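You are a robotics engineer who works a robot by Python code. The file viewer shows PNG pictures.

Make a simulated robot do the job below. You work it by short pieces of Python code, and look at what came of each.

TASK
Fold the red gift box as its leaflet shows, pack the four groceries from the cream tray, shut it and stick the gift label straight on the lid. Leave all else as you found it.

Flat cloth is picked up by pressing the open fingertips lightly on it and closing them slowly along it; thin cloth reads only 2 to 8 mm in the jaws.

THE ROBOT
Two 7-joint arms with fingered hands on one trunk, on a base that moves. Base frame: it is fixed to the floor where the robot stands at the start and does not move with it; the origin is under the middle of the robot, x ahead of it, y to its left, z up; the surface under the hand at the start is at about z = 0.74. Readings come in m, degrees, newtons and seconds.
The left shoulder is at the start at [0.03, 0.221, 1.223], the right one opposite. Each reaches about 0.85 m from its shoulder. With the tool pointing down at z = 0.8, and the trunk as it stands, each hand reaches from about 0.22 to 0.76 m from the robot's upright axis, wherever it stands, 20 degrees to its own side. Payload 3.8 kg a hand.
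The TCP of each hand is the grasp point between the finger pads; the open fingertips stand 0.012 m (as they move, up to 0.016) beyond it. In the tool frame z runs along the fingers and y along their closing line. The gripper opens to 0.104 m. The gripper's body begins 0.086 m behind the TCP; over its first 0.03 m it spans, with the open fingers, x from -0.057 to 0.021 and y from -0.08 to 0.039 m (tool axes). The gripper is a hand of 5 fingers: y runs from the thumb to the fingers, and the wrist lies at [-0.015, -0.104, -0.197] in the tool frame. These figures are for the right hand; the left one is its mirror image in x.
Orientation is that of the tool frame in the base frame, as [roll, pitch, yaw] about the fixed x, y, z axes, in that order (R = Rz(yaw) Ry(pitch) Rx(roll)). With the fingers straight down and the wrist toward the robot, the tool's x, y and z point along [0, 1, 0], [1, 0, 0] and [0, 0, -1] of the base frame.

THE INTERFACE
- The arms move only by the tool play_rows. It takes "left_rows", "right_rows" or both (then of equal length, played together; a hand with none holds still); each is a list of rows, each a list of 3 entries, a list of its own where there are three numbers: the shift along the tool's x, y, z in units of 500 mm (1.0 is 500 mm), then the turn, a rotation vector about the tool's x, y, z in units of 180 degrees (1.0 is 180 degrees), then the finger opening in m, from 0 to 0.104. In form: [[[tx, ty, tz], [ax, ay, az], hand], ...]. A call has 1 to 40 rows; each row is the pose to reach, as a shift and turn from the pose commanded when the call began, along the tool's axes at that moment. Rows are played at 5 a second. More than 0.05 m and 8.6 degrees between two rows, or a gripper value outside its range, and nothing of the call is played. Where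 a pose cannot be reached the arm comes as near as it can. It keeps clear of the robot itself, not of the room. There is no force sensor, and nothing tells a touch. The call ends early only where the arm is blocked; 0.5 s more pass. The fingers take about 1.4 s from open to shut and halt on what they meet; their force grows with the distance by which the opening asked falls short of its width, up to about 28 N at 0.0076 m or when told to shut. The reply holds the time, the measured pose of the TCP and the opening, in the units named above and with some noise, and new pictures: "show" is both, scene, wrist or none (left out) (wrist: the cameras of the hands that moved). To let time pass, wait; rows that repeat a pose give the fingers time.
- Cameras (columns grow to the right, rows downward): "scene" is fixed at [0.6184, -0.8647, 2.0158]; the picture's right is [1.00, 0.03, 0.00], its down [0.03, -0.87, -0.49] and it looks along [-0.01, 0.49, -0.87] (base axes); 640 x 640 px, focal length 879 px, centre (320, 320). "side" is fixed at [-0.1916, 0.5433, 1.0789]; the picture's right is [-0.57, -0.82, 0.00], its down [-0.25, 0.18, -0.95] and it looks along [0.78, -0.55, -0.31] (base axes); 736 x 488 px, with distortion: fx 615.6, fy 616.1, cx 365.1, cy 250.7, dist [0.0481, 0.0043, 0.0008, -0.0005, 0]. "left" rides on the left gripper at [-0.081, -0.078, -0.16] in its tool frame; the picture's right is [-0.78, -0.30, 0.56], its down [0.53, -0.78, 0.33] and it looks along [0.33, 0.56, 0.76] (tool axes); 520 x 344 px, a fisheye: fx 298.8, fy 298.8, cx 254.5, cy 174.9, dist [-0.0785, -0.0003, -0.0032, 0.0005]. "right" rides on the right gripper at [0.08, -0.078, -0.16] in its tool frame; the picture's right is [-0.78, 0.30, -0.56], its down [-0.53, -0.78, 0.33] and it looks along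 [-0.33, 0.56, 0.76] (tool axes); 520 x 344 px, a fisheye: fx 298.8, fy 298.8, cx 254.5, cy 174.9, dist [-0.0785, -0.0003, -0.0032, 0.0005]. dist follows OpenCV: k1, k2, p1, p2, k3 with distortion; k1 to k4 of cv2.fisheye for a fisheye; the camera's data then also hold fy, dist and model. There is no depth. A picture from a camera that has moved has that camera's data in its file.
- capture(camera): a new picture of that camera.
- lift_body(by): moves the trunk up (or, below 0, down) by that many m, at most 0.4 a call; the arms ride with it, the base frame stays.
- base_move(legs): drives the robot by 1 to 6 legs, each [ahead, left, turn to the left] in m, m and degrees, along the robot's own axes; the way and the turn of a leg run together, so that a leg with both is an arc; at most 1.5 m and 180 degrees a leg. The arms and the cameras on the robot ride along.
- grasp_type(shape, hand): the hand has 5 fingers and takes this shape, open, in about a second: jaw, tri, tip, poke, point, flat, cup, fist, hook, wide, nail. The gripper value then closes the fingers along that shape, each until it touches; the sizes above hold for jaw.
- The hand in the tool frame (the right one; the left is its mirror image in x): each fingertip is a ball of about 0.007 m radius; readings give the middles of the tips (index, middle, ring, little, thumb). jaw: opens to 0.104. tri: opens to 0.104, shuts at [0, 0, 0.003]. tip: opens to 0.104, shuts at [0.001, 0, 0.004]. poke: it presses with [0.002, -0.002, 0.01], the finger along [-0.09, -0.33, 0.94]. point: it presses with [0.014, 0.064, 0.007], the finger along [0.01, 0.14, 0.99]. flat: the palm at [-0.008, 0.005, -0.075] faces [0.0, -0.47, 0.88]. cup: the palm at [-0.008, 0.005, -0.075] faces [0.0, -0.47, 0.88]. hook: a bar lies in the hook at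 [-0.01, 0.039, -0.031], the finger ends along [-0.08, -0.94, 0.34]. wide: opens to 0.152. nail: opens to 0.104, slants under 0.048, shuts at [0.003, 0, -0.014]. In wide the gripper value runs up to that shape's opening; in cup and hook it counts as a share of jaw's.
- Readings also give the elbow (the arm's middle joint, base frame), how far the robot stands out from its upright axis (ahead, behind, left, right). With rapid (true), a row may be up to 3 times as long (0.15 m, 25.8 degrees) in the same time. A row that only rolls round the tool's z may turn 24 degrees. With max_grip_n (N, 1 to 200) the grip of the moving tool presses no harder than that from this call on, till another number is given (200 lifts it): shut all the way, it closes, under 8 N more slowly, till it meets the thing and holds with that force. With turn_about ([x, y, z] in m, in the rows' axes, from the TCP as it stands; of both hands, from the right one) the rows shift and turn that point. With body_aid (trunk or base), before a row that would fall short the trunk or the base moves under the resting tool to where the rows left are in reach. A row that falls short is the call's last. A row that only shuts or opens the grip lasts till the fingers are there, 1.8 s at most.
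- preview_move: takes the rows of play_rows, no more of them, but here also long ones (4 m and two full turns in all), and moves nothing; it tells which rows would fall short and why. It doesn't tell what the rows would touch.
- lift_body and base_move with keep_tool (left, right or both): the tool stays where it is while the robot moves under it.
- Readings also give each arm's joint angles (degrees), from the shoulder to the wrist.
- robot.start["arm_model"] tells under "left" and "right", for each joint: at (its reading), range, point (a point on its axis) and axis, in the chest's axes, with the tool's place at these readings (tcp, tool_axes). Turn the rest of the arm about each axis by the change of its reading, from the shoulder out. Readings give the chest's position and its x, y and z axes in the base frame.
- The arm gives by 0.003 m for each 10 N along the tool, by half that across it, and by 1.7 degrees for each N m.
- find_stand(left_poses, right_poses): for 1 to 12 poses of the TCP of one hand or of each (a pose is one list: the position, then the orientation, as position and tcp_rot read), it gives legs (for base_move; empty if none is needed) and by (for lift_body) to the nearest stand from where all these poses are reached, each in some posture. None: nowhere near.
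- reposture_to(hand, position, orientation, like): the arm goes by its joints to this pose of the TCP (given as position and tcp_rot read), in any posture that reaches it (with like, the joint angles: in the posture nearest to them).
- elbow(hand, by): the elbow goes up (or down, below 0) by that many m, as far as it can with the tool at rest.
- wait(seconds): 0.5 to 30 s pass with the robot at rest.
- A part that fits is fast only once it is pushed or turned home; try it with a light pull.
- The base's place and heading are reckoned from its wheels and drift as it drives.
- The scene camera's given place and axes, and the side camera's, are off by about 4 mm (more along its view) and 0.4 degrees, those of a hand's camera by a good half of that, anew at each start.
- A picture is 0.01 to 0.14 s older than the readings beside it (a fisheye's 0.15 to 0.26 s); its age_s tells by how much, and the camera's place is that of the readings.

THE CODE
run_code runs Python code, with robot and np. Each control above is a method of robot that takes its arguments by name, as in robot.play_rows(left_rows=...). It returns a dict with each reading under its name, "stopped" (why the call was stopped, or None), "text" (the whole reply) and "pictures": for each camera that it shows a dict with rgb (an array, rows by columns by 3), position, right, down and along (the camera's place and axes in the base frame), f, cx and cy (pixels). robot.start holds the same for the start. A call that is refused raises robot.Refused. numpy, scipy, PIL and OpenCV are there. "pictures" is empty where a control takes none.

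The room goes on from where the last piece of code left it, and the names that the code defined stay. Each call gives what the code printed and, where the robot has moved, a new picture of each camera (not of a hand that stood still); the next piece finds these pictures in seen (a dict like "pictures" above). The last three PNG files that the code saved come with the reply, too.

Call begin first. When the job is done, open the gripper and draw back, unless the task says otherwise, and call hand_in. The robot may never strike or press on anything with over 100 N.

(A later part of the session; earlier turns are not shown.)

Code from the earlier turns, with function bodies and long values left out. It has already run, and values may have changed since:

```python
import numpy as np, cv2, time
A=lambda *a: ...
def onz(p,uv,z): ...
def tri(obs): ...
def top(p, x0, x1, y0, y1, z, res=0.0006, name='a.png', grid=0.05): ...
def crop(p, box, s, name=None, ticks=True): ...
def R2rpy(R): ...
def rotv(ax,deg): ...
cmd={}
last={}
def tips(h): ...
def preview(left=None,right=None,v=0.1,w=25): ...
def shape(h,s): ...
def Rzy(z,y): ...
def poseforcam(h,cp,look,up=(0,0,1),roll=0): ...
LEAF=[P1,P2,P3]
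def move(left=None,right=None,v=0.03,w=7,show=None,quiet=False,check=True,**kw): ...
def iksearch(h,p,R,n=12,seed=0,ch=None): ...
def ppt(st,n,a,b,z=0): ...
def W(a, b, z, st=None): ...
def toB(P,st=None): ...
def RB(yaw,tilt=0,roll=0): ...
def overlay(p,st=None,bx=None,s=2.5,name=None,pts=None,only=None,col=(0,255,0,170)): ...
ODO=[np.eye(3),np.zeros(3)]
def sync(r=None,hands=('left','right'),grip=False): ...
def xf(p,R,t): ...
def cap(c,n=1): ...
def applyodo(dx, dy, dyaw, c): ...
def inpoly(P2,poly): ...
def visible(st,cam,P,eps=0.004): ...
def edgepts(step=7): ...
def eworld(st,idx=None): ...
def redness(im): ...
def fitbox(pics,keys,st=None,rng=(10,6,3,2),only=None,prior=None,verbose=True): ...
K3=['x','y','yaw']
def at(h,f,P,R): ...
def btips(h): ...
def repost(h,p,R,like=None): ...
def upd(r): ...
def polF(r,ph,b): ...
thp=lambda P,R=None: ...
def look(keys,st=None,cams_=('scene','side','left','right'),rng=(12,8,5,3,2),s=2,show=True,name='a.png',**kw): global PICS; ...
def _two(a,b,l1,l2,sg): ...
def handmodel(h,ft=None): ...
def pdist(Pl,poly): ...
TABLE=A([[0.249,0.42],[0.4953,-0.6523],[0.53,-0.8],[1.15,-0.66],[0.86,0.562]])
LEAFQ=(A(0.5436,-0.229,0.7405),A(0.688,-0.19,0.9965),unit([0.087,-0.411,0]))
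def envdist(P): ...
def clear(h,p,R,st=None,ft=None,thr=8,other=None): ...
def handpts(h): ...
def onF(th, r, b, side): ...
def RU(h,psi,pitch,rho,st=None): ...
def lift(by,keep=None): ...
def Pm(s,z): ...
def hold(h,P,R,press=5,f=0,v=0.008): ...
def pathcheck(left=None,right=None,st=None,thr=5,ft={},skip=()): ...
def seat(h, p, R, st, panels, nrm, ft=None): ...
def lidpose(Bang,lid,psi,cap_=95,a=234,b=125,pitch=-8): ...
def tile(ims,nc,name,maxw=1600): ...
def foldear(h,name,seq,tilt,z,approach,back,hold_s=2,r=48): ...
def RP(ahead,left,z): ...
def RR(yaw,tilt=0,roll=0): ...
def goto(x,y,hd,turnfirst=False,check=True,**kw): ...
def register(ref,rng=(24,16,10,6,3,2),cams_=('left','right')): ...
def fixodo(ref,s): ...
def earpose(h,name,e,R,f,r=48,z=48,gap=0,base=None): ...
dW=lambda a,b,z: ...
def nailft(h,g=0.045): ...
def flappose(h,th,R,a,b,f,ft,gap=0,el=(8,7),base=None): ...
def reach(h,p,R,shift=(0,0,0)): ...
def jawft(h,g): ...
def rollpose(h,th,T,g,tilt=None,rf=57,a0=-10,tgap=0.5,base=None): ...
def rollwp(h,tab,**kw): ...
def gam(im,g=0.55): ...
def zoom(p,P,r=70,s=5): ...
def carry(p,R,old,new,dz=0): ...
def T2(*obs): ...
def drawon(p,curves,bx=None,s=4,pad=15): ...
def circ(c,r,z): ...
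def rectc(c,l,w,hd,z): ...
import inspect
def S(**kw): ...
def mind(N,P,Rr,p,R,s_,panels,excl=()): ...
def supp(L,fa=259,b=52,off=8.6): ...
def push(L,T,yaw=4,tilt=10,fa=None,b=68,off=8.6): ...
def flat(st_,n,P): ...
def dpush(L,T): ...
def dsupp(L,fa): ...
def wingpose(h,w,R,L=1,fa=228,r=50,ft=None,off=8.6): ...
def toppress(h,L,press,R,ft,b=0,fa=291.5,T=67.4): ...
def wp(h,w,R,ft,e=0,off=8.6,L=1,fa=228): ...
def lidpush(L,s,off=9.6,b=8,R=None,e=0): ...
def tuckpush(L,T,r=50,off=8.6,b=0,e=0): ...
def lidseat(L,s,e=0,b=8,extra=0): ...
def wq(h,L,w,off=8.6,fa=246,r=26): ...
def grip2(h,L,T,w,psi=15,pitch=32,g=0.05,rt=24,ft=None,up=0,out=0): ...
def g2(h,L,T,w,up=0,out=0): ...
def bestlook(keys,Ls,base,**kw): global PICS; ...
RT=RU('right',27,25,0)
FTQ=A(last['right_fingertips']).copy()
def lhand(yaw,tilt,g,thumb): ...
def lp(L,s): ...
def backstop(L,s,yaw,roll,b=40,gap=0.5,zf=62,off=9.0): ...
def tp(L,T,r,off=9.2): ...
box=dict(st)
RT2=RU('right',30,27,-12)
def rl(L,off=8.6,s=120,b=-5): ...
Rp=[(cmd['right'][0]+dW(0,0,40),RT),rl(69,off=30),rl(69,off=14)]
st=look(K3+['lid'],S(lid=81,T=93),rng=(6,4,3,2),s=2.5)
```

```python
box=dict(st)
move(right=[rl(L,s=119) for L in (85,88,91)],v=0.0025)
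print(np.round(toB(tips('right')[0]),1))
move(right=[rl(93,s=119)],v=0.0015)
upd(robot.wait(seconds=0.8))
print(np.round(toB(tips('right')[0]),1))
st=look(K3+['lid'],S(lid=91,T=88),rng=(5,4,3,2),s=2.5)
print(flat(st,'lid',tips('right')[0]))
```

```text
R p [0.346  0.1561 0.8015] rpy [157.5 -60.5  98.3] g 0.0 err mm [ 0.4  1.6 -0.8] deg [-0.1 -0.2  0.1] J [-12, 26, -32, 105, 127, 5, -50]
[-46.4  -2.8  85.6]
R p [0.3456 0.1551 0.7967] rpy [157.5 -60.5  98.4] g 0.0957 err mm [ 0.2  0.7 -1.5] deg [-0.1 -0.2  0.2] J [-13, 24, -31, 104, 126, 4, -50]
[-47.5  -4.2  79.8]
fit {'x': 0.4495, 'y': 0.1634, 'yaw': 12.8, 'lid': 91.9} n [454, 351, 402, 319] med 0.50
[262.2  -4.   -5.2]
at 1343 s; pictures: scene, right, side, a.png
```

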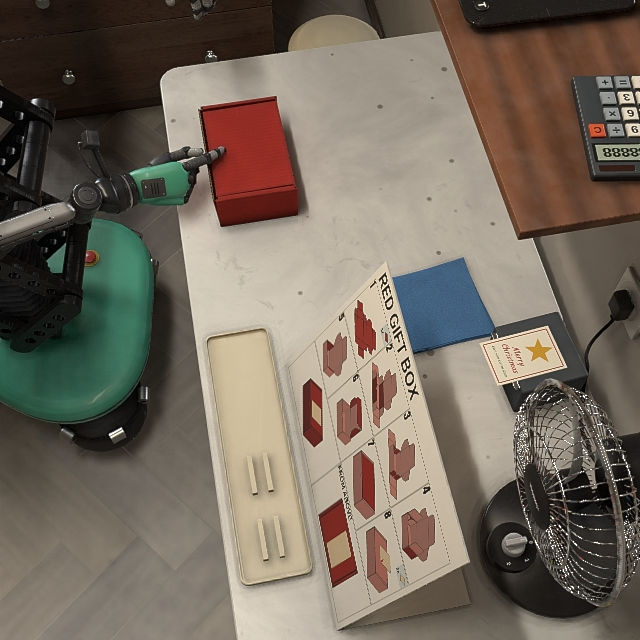

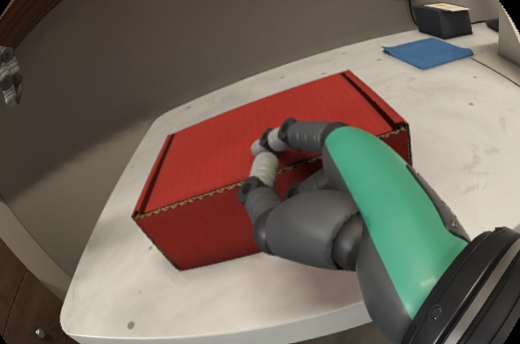

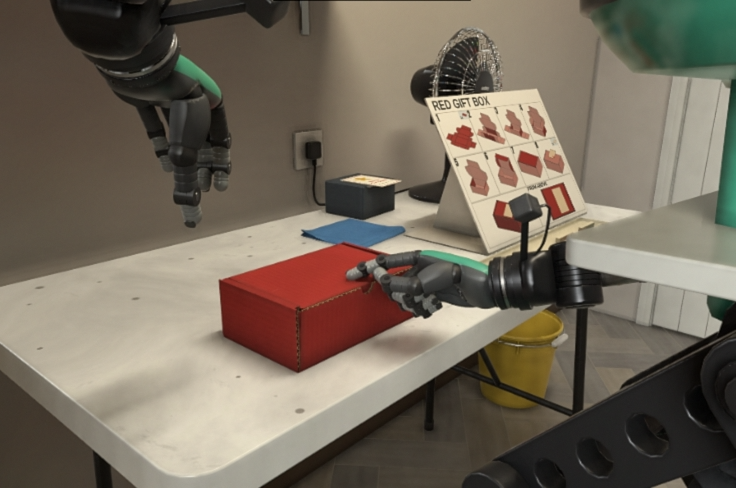

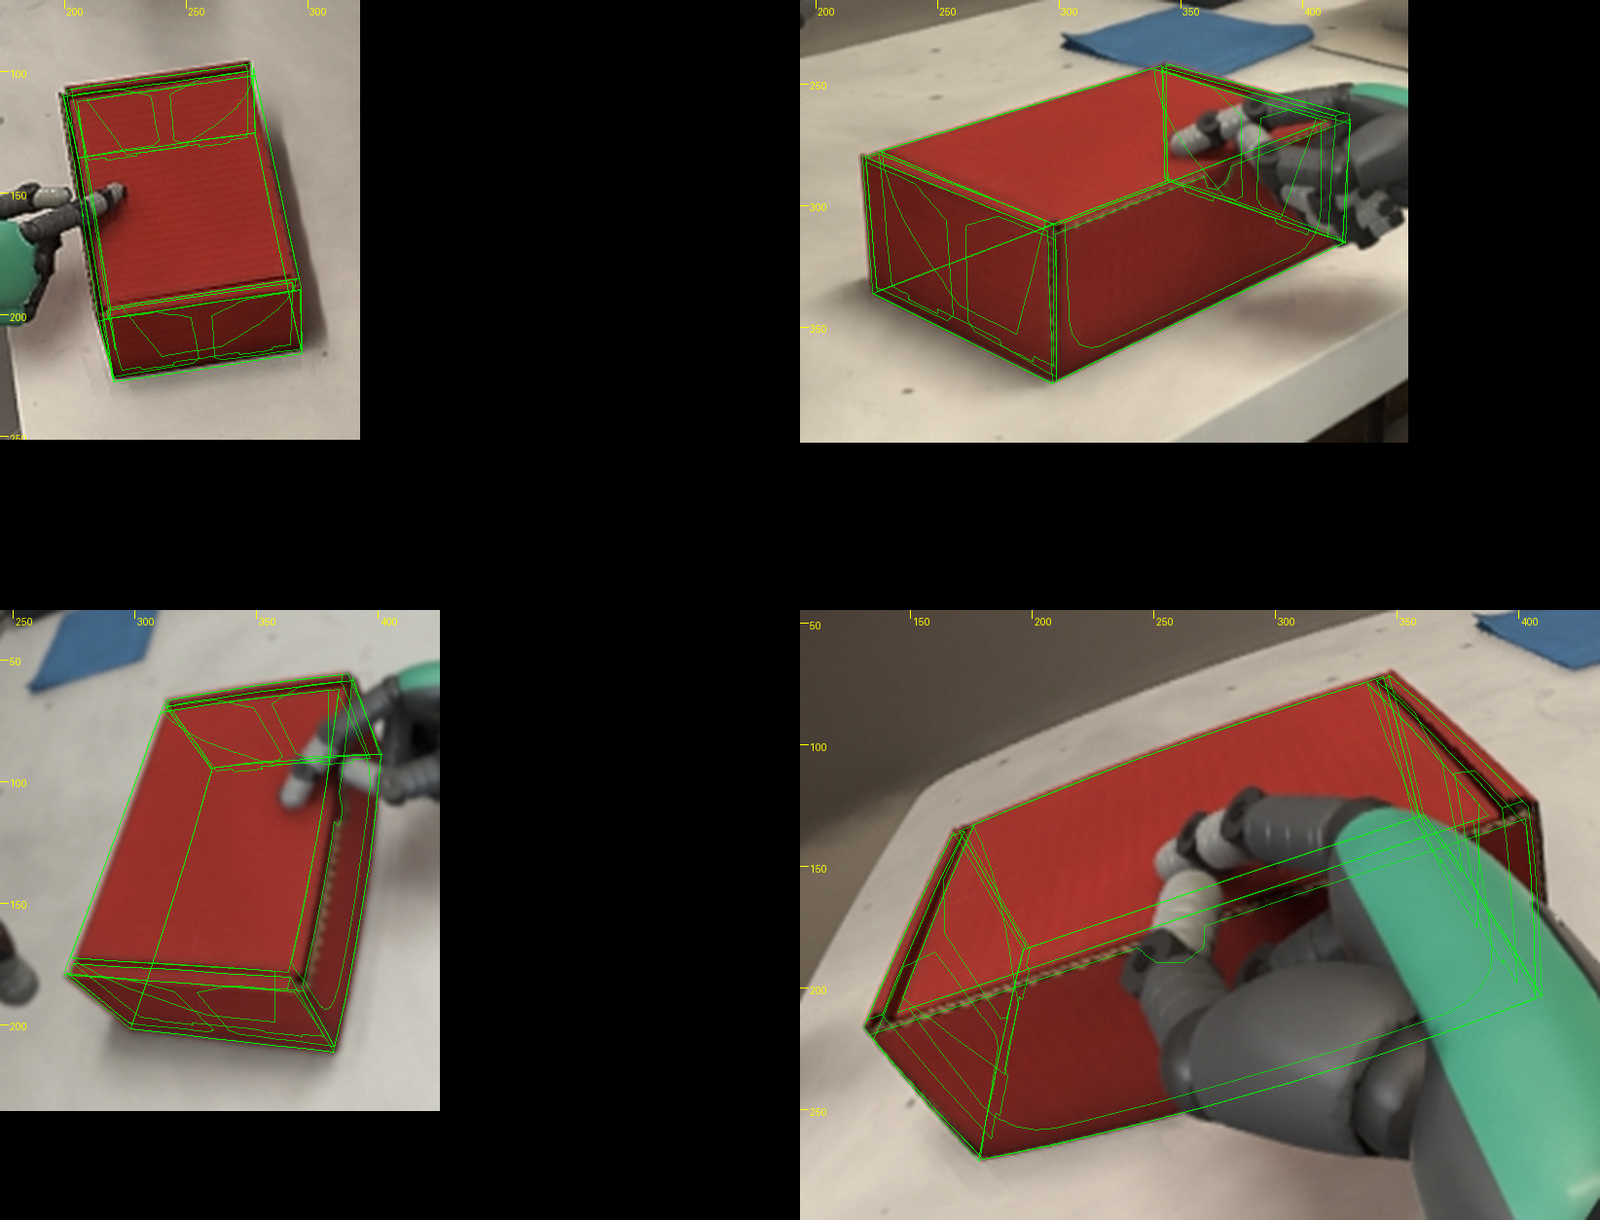

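```python
move(right=[(cmd['right'][0]+dW(0,0,-2.5),)],v=0.001)
upd(robot.wait(seconds=4)); print(np.round(toB(tips('right')[0]),1))
move(right=[(cmd['right'][0]+dW(0,0,14),)],v=0.002)
move(right=[(cmd['right'][0]+dW(-20,-40,50),),(W(-70,-200,220),RU('right',0,30,-20))],v=0.02)
upd(robot.wait(seconds=3))
st=look(K3+['lid'],S(lid=91,T=88),rng=(5,4,3,2),s=2.5)
```

```text
R p [0.3448 0.1565 0.7962] rpy [157.3 -60.4  98.4] g 0.0 err mm [-0.6  2.1  0.5] deg [-0.2 -0.3  0. ] J [-13, 24, -30, 104, 126, 3, -50]
[-47.9  -2.   80.1]
R p [0.3446 0.1555 0.8088] rpy [157.9 -60.6  97.9] g 0.0962 err mm [-0.8  1.1 -0.9] deg [-0.   0.   0.1] J [-12, 28, -34, 107, 128, 7, -49]
R p [ 0.4242 -0.0464  0.9603] rpy [149.5 -54.6 138.6] g 0.0962 err mm [-0.8  0.5 -0.2] deg [0.  0.2 0.1] J [13, 61, -21, 93, 140, -50, -33]
fit {'x': 0.4491, 'y': 0.1633, 'yaw': 12.7, 'lid': 93.0} n [357, 421, 447, 400] med 0.50
at 1357 s; pictures: scene, right, side, a.png
```

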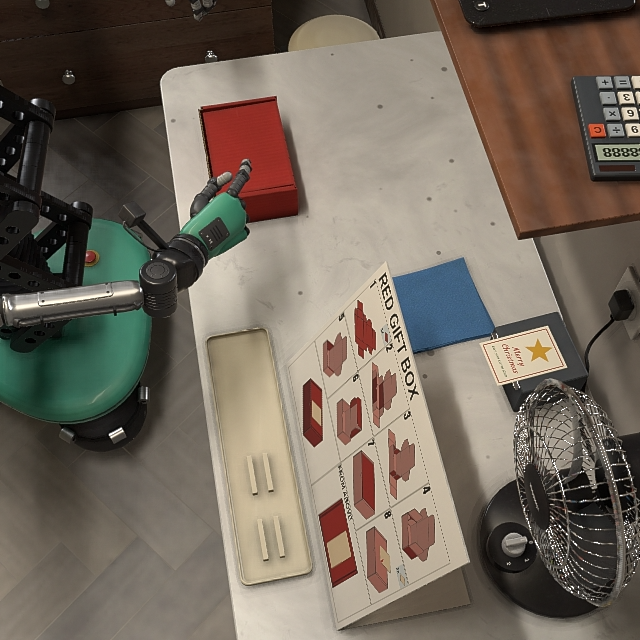

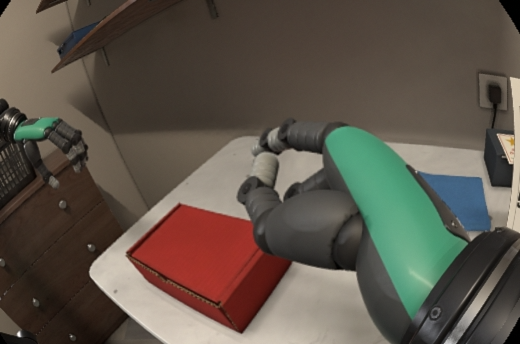

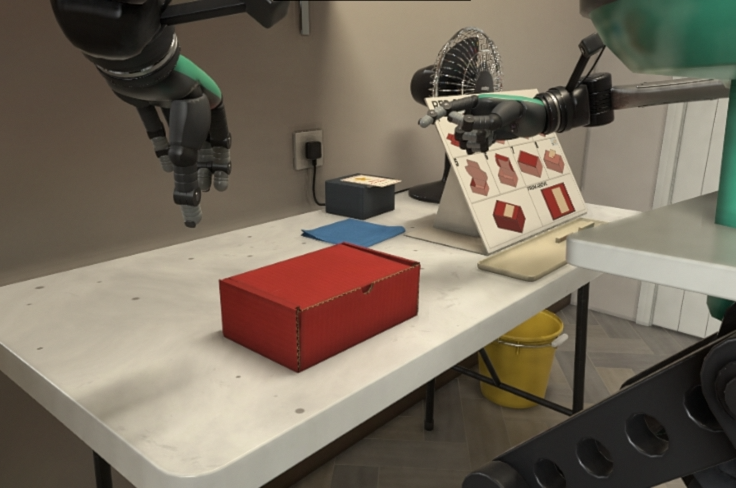

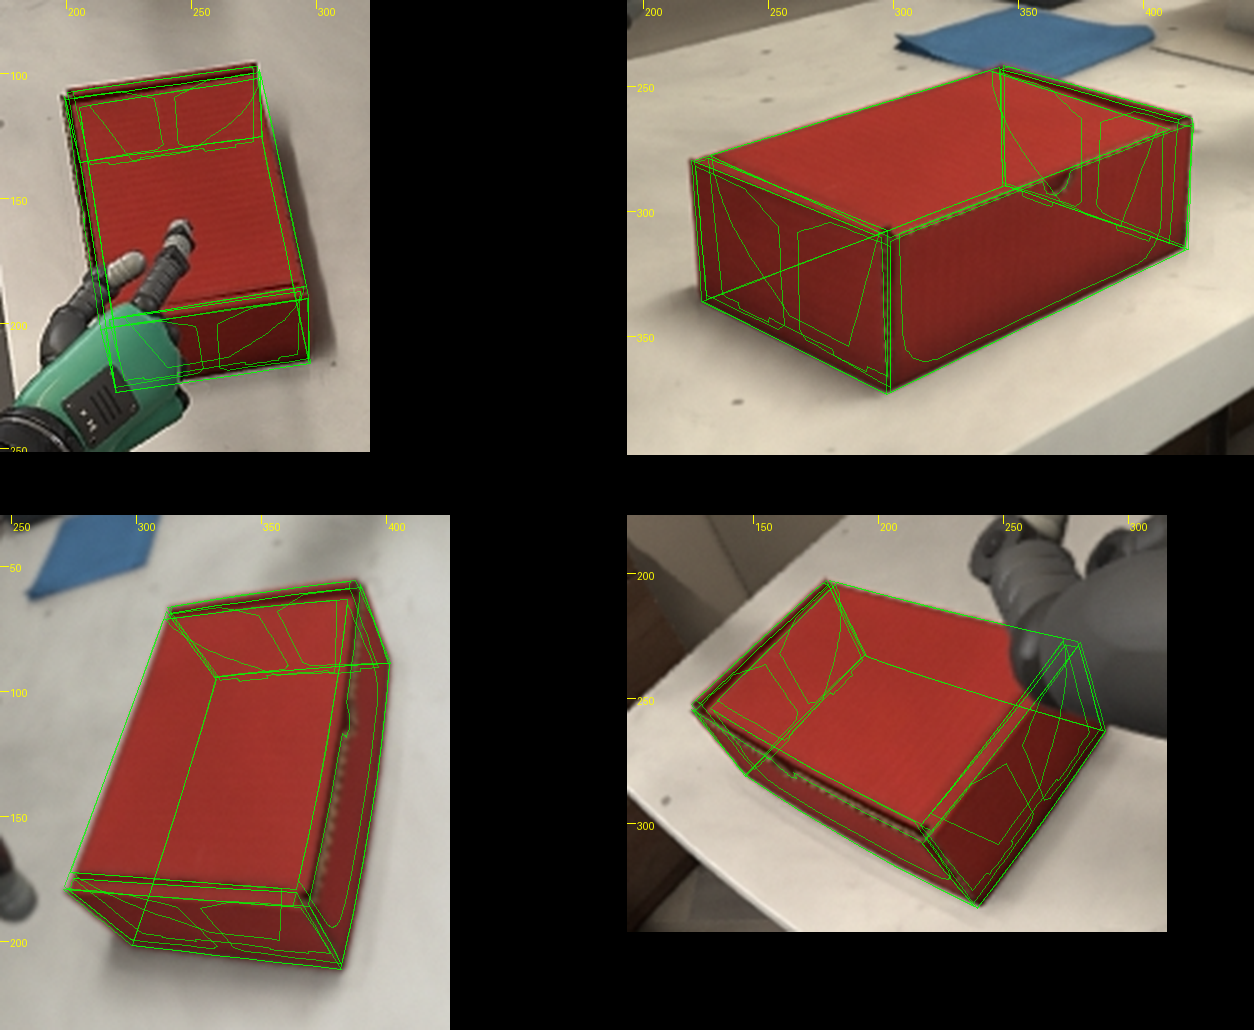

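```python
box=dict(st); box['lid']=92.5
ps=cap('scene',6); pd=cap('side',6); pr_=cap('right',3)
tile([crop(ps,(460,295,610,425),6),crop(pd,(315,160,420,235),8),crop(ps,(310,490,420,610),6),crop(pd,(480,175,590,245),8)],2,'a.png')
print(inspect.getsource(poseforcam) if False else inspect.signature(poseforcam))
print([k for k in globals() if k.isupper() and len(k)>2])
```

```text
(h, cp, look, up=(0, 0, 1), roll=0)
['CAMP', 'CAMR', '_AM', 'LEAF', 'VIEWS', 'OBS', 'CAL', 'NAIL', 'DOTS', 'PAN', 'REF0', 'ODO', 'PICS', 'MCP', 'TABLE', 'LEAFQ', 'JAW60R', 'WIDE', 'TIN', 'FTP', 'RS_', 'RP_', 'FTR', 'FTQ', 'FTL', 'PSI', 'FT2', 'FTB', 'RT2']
at 1357 s; pictures: a.png
```

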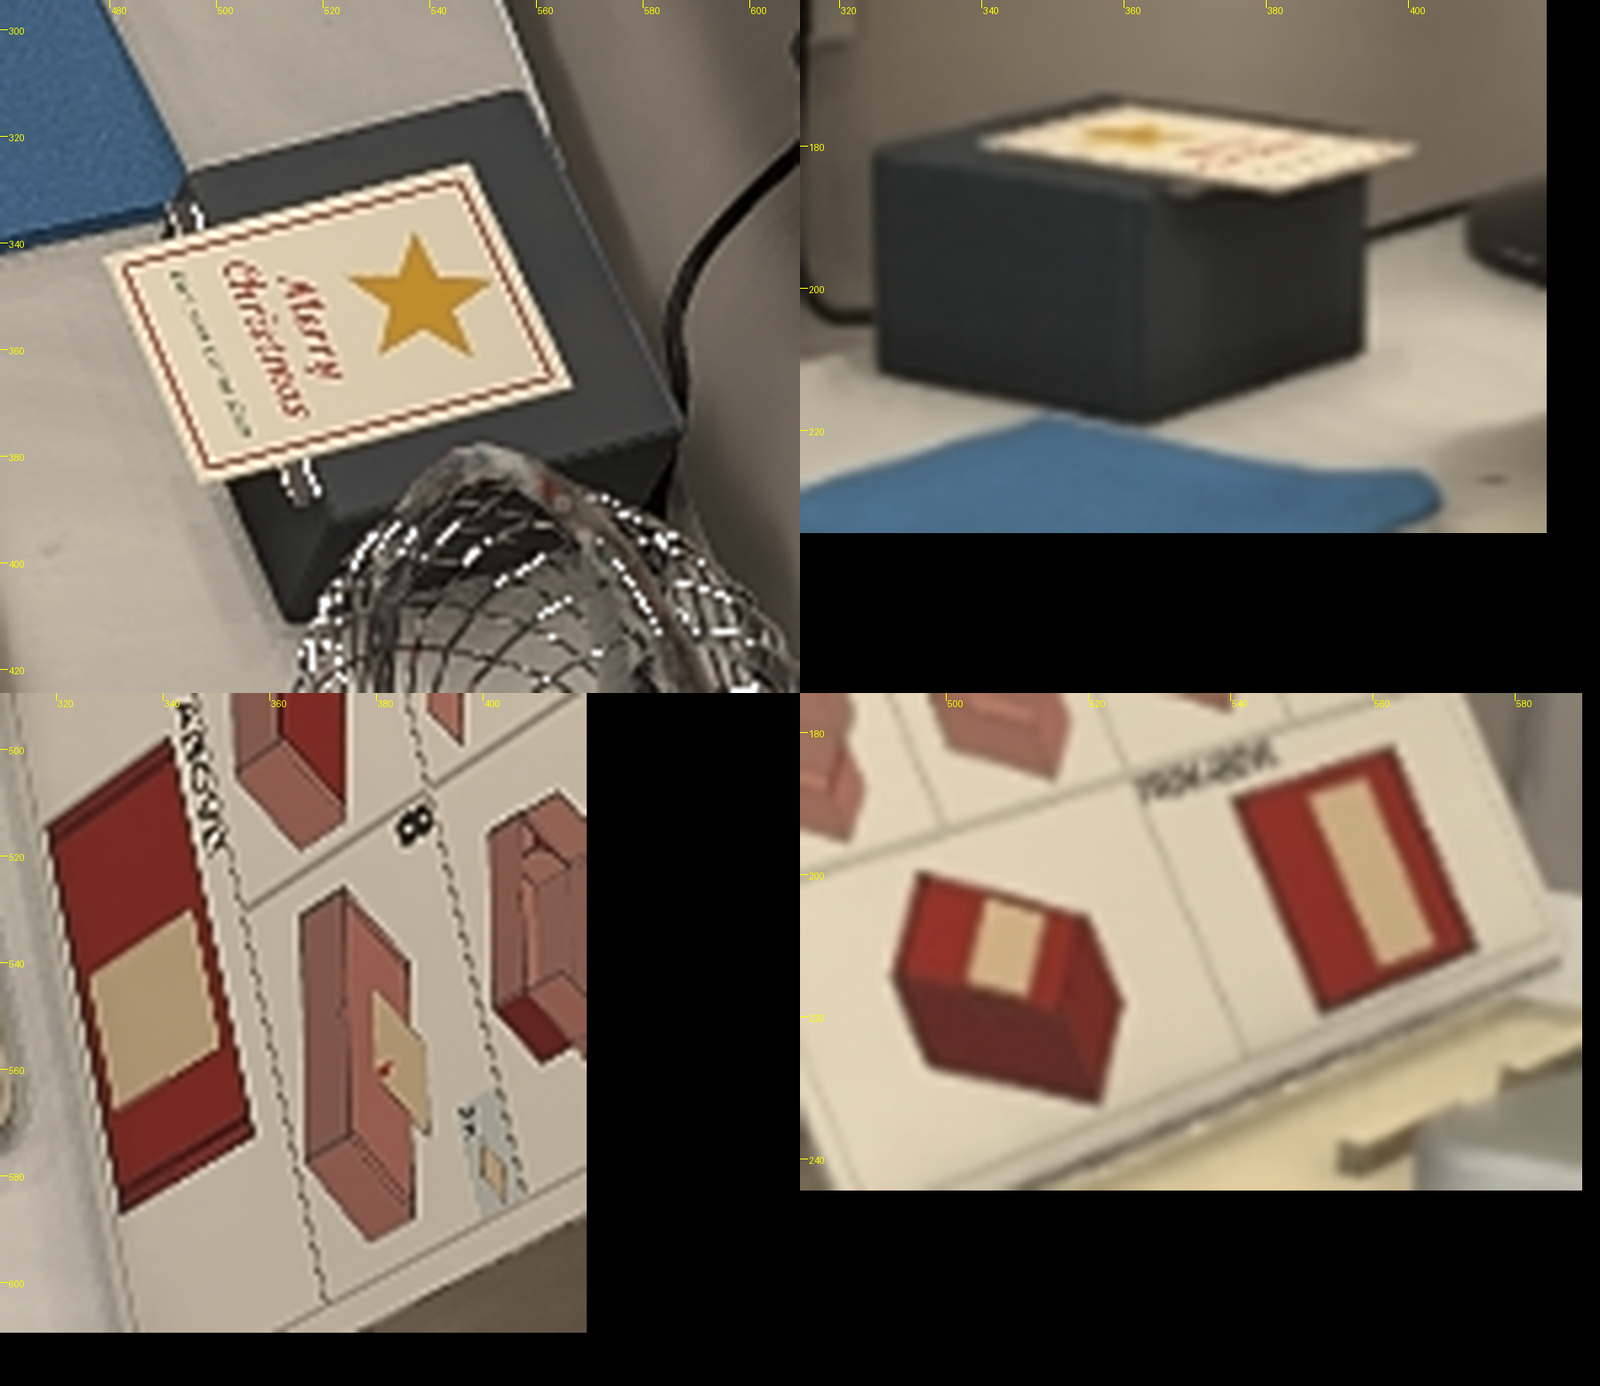

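```python
SC={'FL':(479.3,343.4),'BL':(548.1,325.4),'BR':(567.8,367.2),'FR':(498.1,385.8)}
SD={'FL':(383,186.9),'BL':(340.4,180.4),'BR':(360.8,175.1),'FR':(402,180.8)}
LB={}
for k in SC:
    r=tri([(ps,SC[k]),(pd,SD[k])]); print(k,r); LB[k]=r[0] if isinstance(r,tuple) else r
print(np.linalg.norm(LB['FL']-LB['BL']),np.linalg.norm(LB['FR']-LB['BR']),np.linalg.norm(LB['FL']-LB['FR']),np.linalg.norm(LB['BL']-LB['BR']))
print(LEAF,LEAFQ,TABLE)
print(onz(ps,(470,605),0.7405),onz(ps,(335,628),0.7405))
tile([crop(pd,(390,85,520,265),5),crop(pr_,(400,60,520,260),5)],2,'a.png')
top(ps,0.5,1.1,-0.75,0.05,0.7405,0.001,'b.png')
```

```text
FL (array([ 0.8387, -0.2135,  0.8147]), [0.00159917344561084, 0.001599173445610906])
BL (array([ 0.9482, -0.1771,  0.8145]), [0.0014668008113800771, 0.0014668008113799087])
BR (array([ 0.9723, -0.2487,  0.8145]), [0.0007883301210314538, 0.0007883301210313804])
FR (array([ 0.8639, -0.2844,  0.8151]), [0.0007848692798370633, 0.0007848692798373521])
0.11535754615348992 0.11408190980272659 0.07529346876268678 0.07546001850955203
[{'position': array([ 0.3794, -0.4002,  1.1293]), 'right': array([-0.4714, -0.882 ,  0.0019]), 'down': array([-0.6329,  0.3368, -0.6972]), 'along': array([ 0.6142, -0.3298, -0.7169]), 'f': 298.8, 'cx': 254.5, 'cy': 174.9, 'fy': 298.8, 'dist': array([-0.0785, -0.0003, -0.0032,  0.0005]), 'model': 'fisheye', 'age_s': 0.253, 'rgb': array([[[0, 0, 0],
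        [1, 0, 0],
        [3, 2, 1],
        ...,
        [1, 0, 0],
        [2, 1, 1],
        [1, 0, 0]],

       [[0, 0, 0],
        [1, 0, 0],
        [0, 0, 0],
        ...,
        [0, 0, 0],
        [1, 0, 1],
        [0, 0, 0]],

       [[1, 1, 1],
        [0, 0, 0],
        [1, 0, 0],
        ...,
        [0, 0, 0],
        [0, 0, 0],
        [1, 1, 2]],

       ...,

       [[0, 0, 1],
        [0, 0, 0],
        [4, 0, 0],
        ...,
        [0, 0, 0],
        [0, 0, 0],
        [1, 1, 1]],

       [[0, 0, 0],
        [1, 1, 2],
        [1, 0, 0],
        ...,
        [0, 0, 0],
        [0, 0, 0],
        [0, 0, 1]],

       [[0, 0, 0],
        [0, 0, 1],
        [1, 0, 0],
        ...,
        [0, 1, 0],
        [0, 0, 0],
        [0, 0, 1]]], shape=(344, 520, 3), dtype=uint8)}, {'position': array([ 0.4503, -0.4796,  1.0993]), 'right': array([-0.5838, -0.8119, -0.0051]), 'down': array([-0.5942,  0.4315, -0.6788]), 'along': array([ 0.5533, -0.3933, -0.7343]), 'f': 298.8, 'cx': 254.5, 'cy': 174.9, 'fy': 298.8, 'dist': array([-0.0785, -0.0003, -0.0032,  0.0005]), 'model': 'fisheye', 'age_s': 0.245, 'rgb': array([[[0, 1, 0],
        [0, 0, 0],
        [0, 0, 0],
        ...,
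        [0, 0, 0],
        [0, 0, 0],
        [0, 0, 0]],

       [[0, 0, 0],
        [0, 0, 0],
        [0, 0, 0],
        ...,
        [0, 0, 0],
        [0, 0, 0],
        [0, 0, 0]],

       [[0, 0, 0],
        [0, 0, 0],
        [0, 0, 0],
        ...,
        [0, 0, 0],
        [0, 0, 0],
        [0, 0, 0]],

       ...,

       [[0, 0, 0],
        [0, 0, 0],
        [0, 0, 0],
        ...,
        [0, 0, 0],
        [0, 0, 0],
        [0, 0, 0]],

       [[0, 0, 0],
        [0, 0, 0],
        [0, 0, 0],
        ...,
        [0, 0, 0],
        [0, 0, 0],
        [0, 0, 0]],

       [[0, 0, 0],
        [0, 0, 0],
        [0, 0, 0],
        ...,
        [0, 1, 0],
        [0, 0, 0],
        [0, 0, 0]]], shape=(344, 520, 3), dtype=uint8)}, {'position': array([ 0.4498, -0.3481,  1.0988]), 'right': array([-0.5901, -0.8073,  0.0024]), 'down': array([-0.6319,  0.46  , -0.6237]), 'along': array([ 0.5025, -0.3696, -0.7816]), 'f': 298.8, 'cx': 254.5, 'cy': 174.9, 'fy': 298.8, 'dist': array([-0.0785, -0.0003, -0.0032,  0.0005]), 'model': 'fisheye', 'age_s': 0.226, 'rgb': array([[[0, 0, 0],
        [0, 0, 0],
        [0, 0, 0],
        ...,
        [0, 0, 0],
        [0, 0, 0],
        [0, 0, 0]],

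       [[0, 0, 0],
        [0, 0, 0],
        [0, 0, 0],
        ...,
        [0, 0, 0],
        [0, 0, 0],
        [0, 0, 0]],

       [[0, 0, 0],
        [0, 0, 0],
        [0, 0, 0],
        ...,
        [0, 0, 0],
        [0, 0, 0],
        [0, 0, 0]],

       ...,

       [[0, 0, 0],
        [0, 0, 0],
        [0, 0, 0],
        ...,
        [0, 0, 0],
        [0, 0, 0],
        [0, 0, 0]],

       [[0, 0, 0],
        [0, 0, 0],
        [0, 0, 0],
        ...,
        [0, 0, 0],
        [0, 0, 0],
        [1, 0, 0]],

       [[0, 0, 0],
        [0, 0, 0],
        [0, 0, 0],
        ...,
        [0, 0, 0],
        [0, 0, 0],
        [0, 0, 0]]], shape=(344, 520, 3), dtype=uint8)}] (array([ 0.5436, -0.229 ,  0.7405]), array([ 0.688 , -0.19  ,  0.9965]), array([ 0.2071, -0.9783,  0.    ])) [[ 0.249   0.42  ]
 [ 0.4953 -0.6523]
 [ 0.53   -0.8   ]
 [ 1.15   -0.66  ]
 [ 0.86    0.562 ]]
[ 0.8195 -0.5917  0.7405] [ 0.6301 -0.6303  0.7405]
at 1357 s; pictures: a.png, b.png
```

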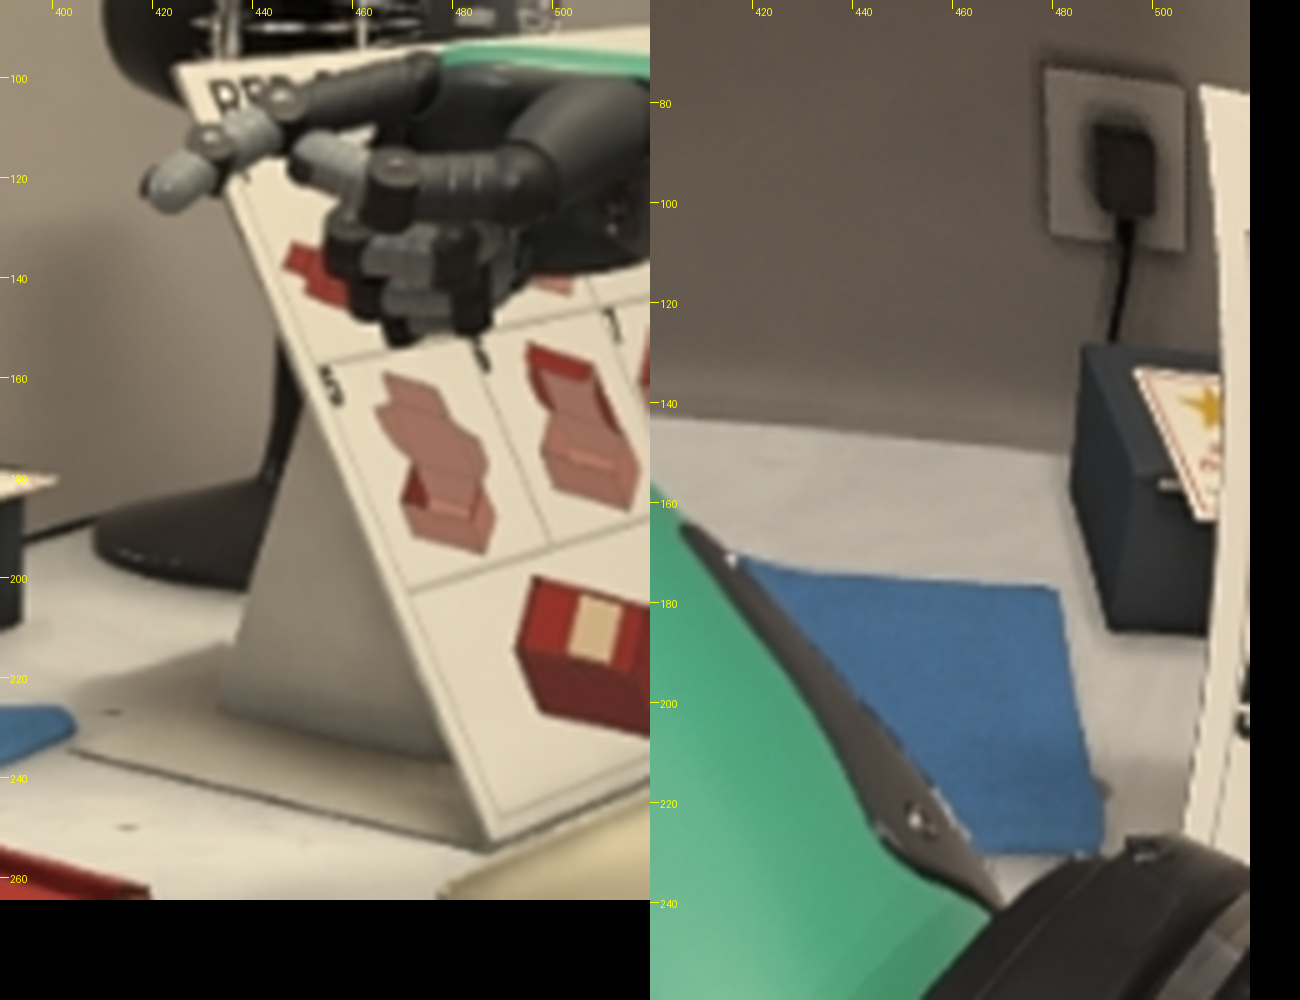

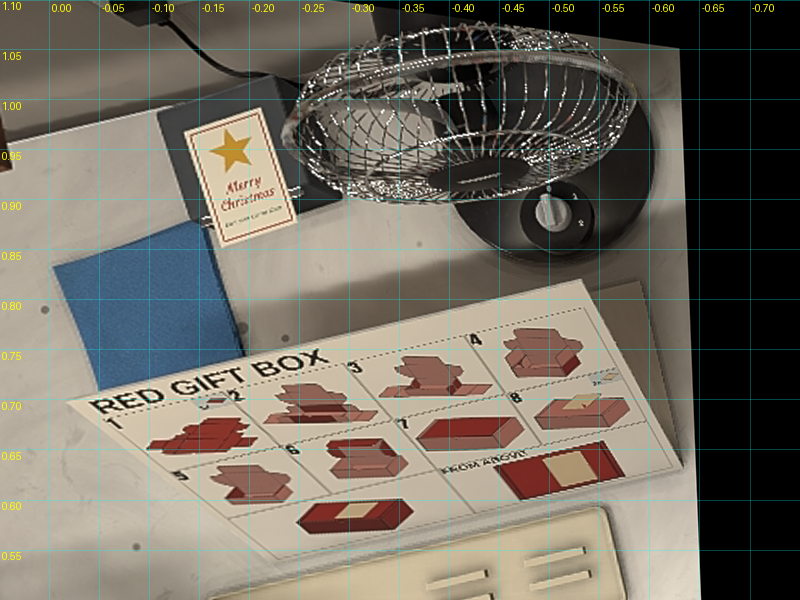

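```python
print({k:last[k] for k in last if k not in ('pictures','text') and ('out' in k or 'chest' in k or 'trunk' in k or 'heading' in k)})
LH=18.3; LO=A(0.8513,-0.249,0.8147)
def LW(u,v,z=0): return LO+rotv([0,0,1],LH)@A(u,v,z)/1000
def Rup(hd,pitch=0,roll=0):
    z=A(np.cos(np.radians(hd)),np.sin(np.radians(hd)),0); R=Rzy(z,[0,0,-1])
    return rotv(np.cross([0,0,1],z),pitch+1e-9)@R@rotv([0,0,1],roll+1e-9)
Rg=Rup(LH-60,8); pg=LW(14,12)
print(np.round(Rg,2),np.round(pg+Rg@A(0.015,-0.104,-0.197),3))
X,Y,H=last['robot x, y, heading']
def reach_at(h,p,R,x,y,hd,dz=0,n=10):
    Rz=rotv([0,0,1],H-hd+1e-9); p2=Rz@(A(p)-A(x,y,dz))+A(X,Y,0); out=iksearch(h,p2,Rz@R,n=n)
    return [np.round(q).astype(int).tolist() for q in out][:4]
for x,y,hd,dz in [(0.17,-0.22,10,0),(0.19,-0.25,5,0),(0.19,-0.25,5,-0.1),(0.17,-0.22,0,-0.1),(0.2,-0.28,0,0)]:
    print(x,y,hd,dz,reach_at('left',pg,Rg,x,y,hd,dz))
Ro,t=ODO
print(robot.find_stand(left_poses=[(Ro.T@(pg-t)).tolist()+R2rpy(Ro.T@Rg).tolist()])['text'])
```

```text
{'trunk travel left (down, up)': [-0.299, 0.158], 'robot x, y, heading': [np.float64(-0.05161497628535436), np.float64(0.14254401761291452), np.float64(4.035411821157472)], 'stands out': [0.525, 0.382, 0.58, 0.542], 'chest position': array([-0.0623,  0.1377,  1.2276]), 'chest axes': array([[ 0.9954,  0.0693, -0.0672],
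       [-0.0694,  0.9976,  0.    ],
       [ 0.067 ,  0.0046,  0.9977]])}
[[-0.67 -0.1   0.74]
 [-0.75  0.09 -0.66]
 [-0.   -0.99 -0.14]] [ 0.716 -0.124  0.945]
0.17 -0.22 10 0 []
0.19 -0.25 5 0 [[42, -5, -22, 46, 37, -45, 140], [47, 3, -44, 46, -127, 39, -31], [85, 1, -143, 46, 18, 9, -80], [81, 5, -130, 46, 152, -9, 133]]
0.19 -0.25 5 -0.1 [[42, 0, -25, 65, 34, -60, 153], [53, 13, -52, 65, -127, 49, -13], [103, 5, -145, 65, 2, 6, -57], [102, 7, -142, 65, 160, -7, 141]]
0.17 -0.22 0 -0.1 [[44, 0, -23, 63, 32, -58, 156], [55, 15, -53, 63, -128, 47, -9], [102, 7, -145, 63, -12, 6, -41], [102, 7, -144, 63, 161, -6, 145]]
0.2 -0.28 0 0 [[34, 6, -22, 61, 40, -48, 145], [40, 16, -41, 61, -128, 41, -26], [87, 17, -136, 61, 11, 3, -82], [85, 18, -133, 61, 154, -3, 131]]
legs: [[0.225, -0.3, 0.0]]
by: -0.2
at 1357 s; pictures: scene, side
```

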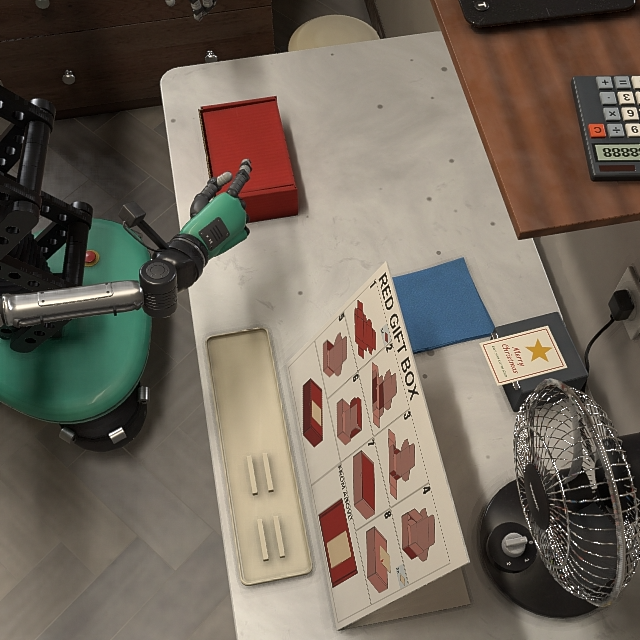

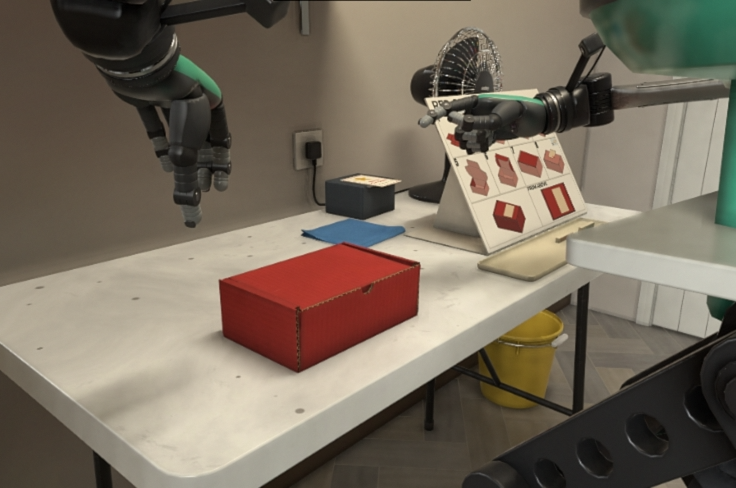

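```python
shape('right','jaw')
move(right=[(RP(0.33,-0.30,1.10),RR(30,15),0.05)],left=[(RP(0.38,0.25,1.10),RR(-40,15),0.04)])
lift(-0.1)
upd(robot.wait(seconds=0.7))
st=look(K3,box,rng=(5,4,3,2),s=2)
print(last['stands out'],last['chest position'],last['left_elbow'],last['right_elbow'])
```

```text
Traceback (most recent call last):
  File "code215", line 3, in <module>
    move(right=[(RP(0.33,-0.30,1.10),RR(30,15),0.05)],left=[(RP(0.38,0.25,1.10),RR(-40,15),0.04)])
    ~~~~^^^^^^^^^^^^^^^^^^^^^^^^^^^^^^^^^^^^^^^^^^^^^^^^^^^^^^^^^^^^^^^^^^^^^^^^^^^^^^^^^^^^^^^^^^
  File "code15", line 16, in move
    raise Short('rows %d-%d of %d: '%(i,j,n)+pv['text'])
Short: rows 0-9 of 9: right hand would fall short: row 9 (row 9: joint 4 at its end (1 is at the shoulder); short by 0.009 m and 2.0 degrees; the last pose is in reach with the trunk moved by -0.1 m; with body_aid the robot looks for a place from which the rows are in reach)
left fingertips at the last pose, as now bent (base frame): [[0.333, 0.398, 1.105], [0.343, 0.411, 1.105], [0.353, 0.424, 1.108], [0.361, 0.438, 1.121], [0.278, 0.445, 1.087]]
right fingertips at the last pose, as now bent (base frame): [[0.342, -0.091, 1.112], [0.347, -0.108, 1.11], [0.359, -0.121, 1.114], [0.359, -0.14, 1.129], [0.251, -0.159, 1.083]]
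at 1358 s; pictures: scene, side
```

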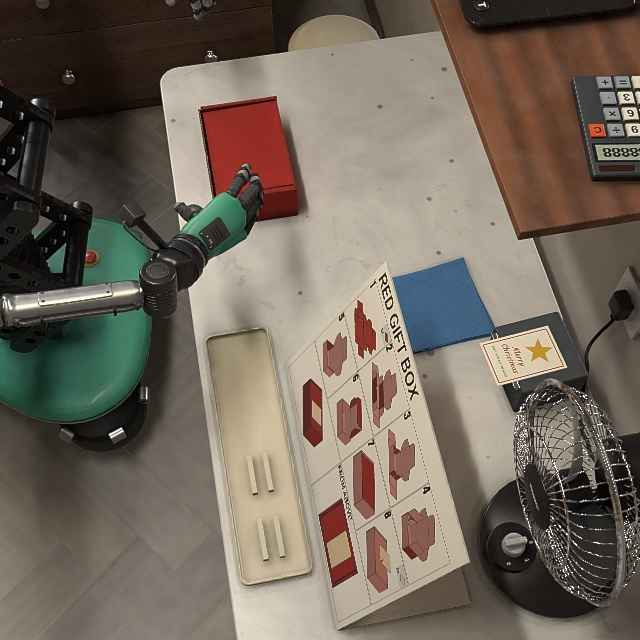

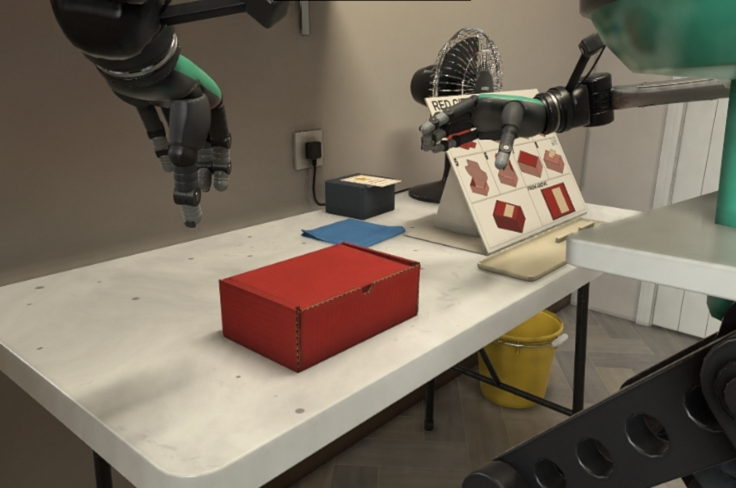

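```python
move(right=[(RP(0.35,-0.36,1.05),RR(20,10),0.05)],left=[(RP(0.40,0.25,1.08),RR(-40,15),0.04)])
lift(-0.1)
upd(robot.wait(seconds=0.7))
st=look(K3,box,cams_=('scene','side','left'),rng=(5,4,3,2),s=2)
print(last['stands out'],last['chest position'],last['left_elbow'],last['right_elbow'])
```

```text
L p [0.3294 0.4213 1.0799] rpy [165.1   0.3  53.8] g 0.0389 err mm [-0.4  1.2 -0.1] deg [-0.2  0.3 -0.2] J [40, 110, -40, 133, 119, -28, -22]
R p [ 0.3226 -0.1897  1.0496] rpy [169.9   0.1 114. ] g 0.0503 err mm [-0.2  2.3 -0.4] deg [-0.1 -0.1  0. ] J [-47, 54, 62, 139, 82, -63, -4]
None [] [-0.199, 0.258]
L p [0.33   0.421  0.9802] rpy [165.    0.2  53.8] g 0.0389 err mm [0. 0. 0.] deg [0. 0. 0.] J [62, 114, -52, 139, 120, -30, -23]
R p [ 0.3232 -0.1913  0.9516] rpy [170.2  -0.1 114. ] g 0.0504 err mm [0. 0. 0.] deg [0. 0. 0.] J [-22, 40, 57, 143, 79, -82, -9]
fit {'x': 0.4474, 'y': 0.164, 'yaw': 13.6} n [479, 430, 417] med 0.58
[0.459, 0.382, 0.571, 0.492] [-0.032   0.1403  1.1241] [-0.0914  0.6341  1.1952] [-0.0608 -0.2887  0.9301]
at 1365 s; pictures: scene, right, left, side, a.png
```

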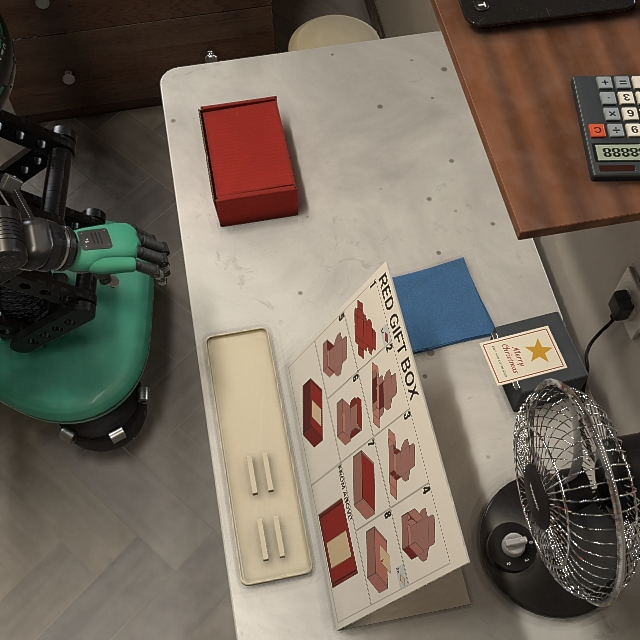

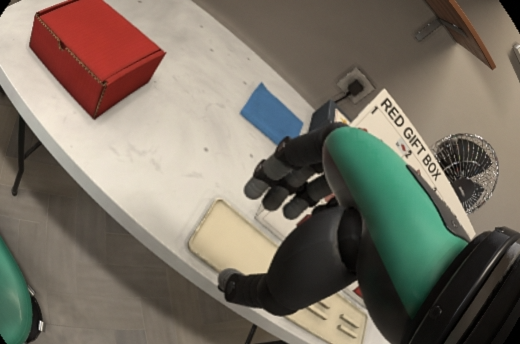

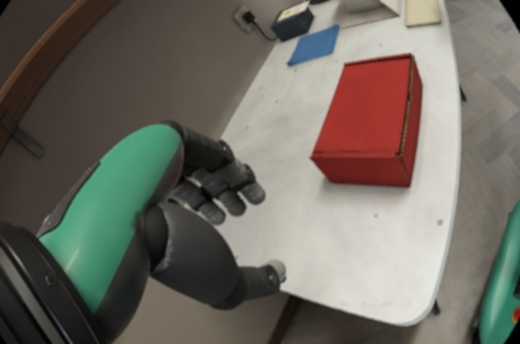

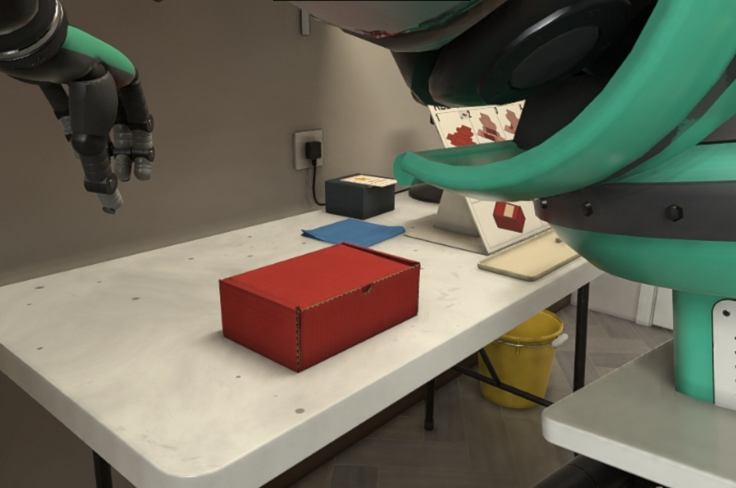

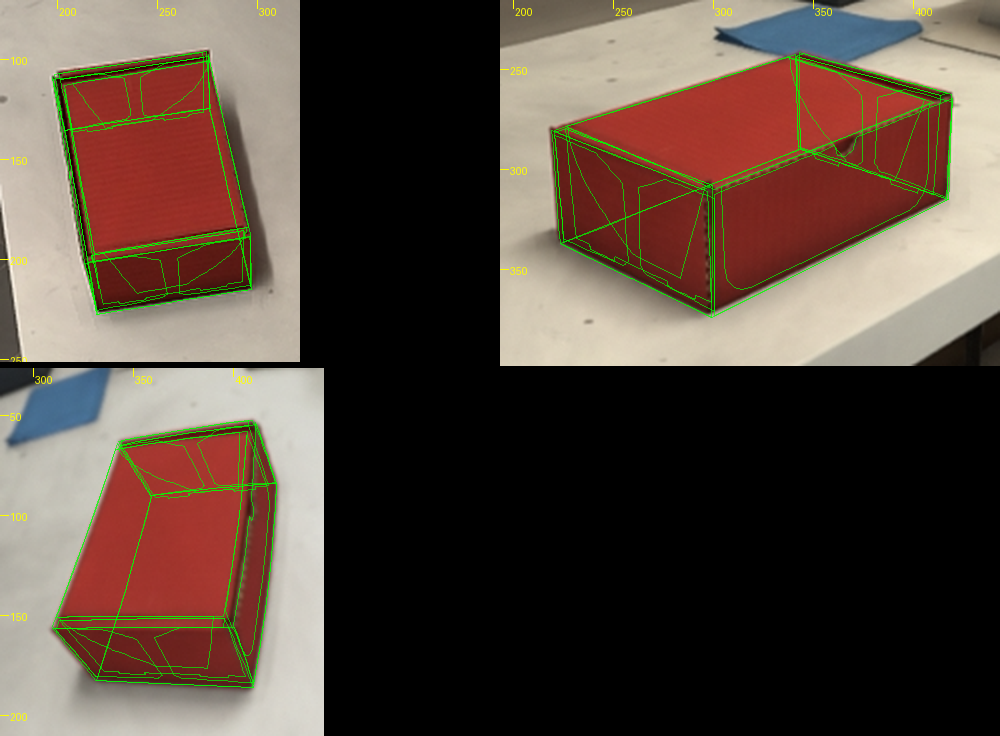

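```python
boxref=dict(box)
goto(0.02,-0.21,7); goto(0.12,-0.21,7)
print(last['stands out'],last['chest position'],last['left_elbow'],last['right_elbow'])
```

```text
None [] [ 0.0192 -0.218   7.4354]
None [] [ 0.1234 -0.2101  7.3354]
[0.461, 0.361, 0.571, 0.492] [ 0.1429 -0.209   1.1261] [0.0547 0.2822 1.1904] [ 0.1364 -0.6396  0.9315]
at 1370 s; pictures: scene, right, left, side
```

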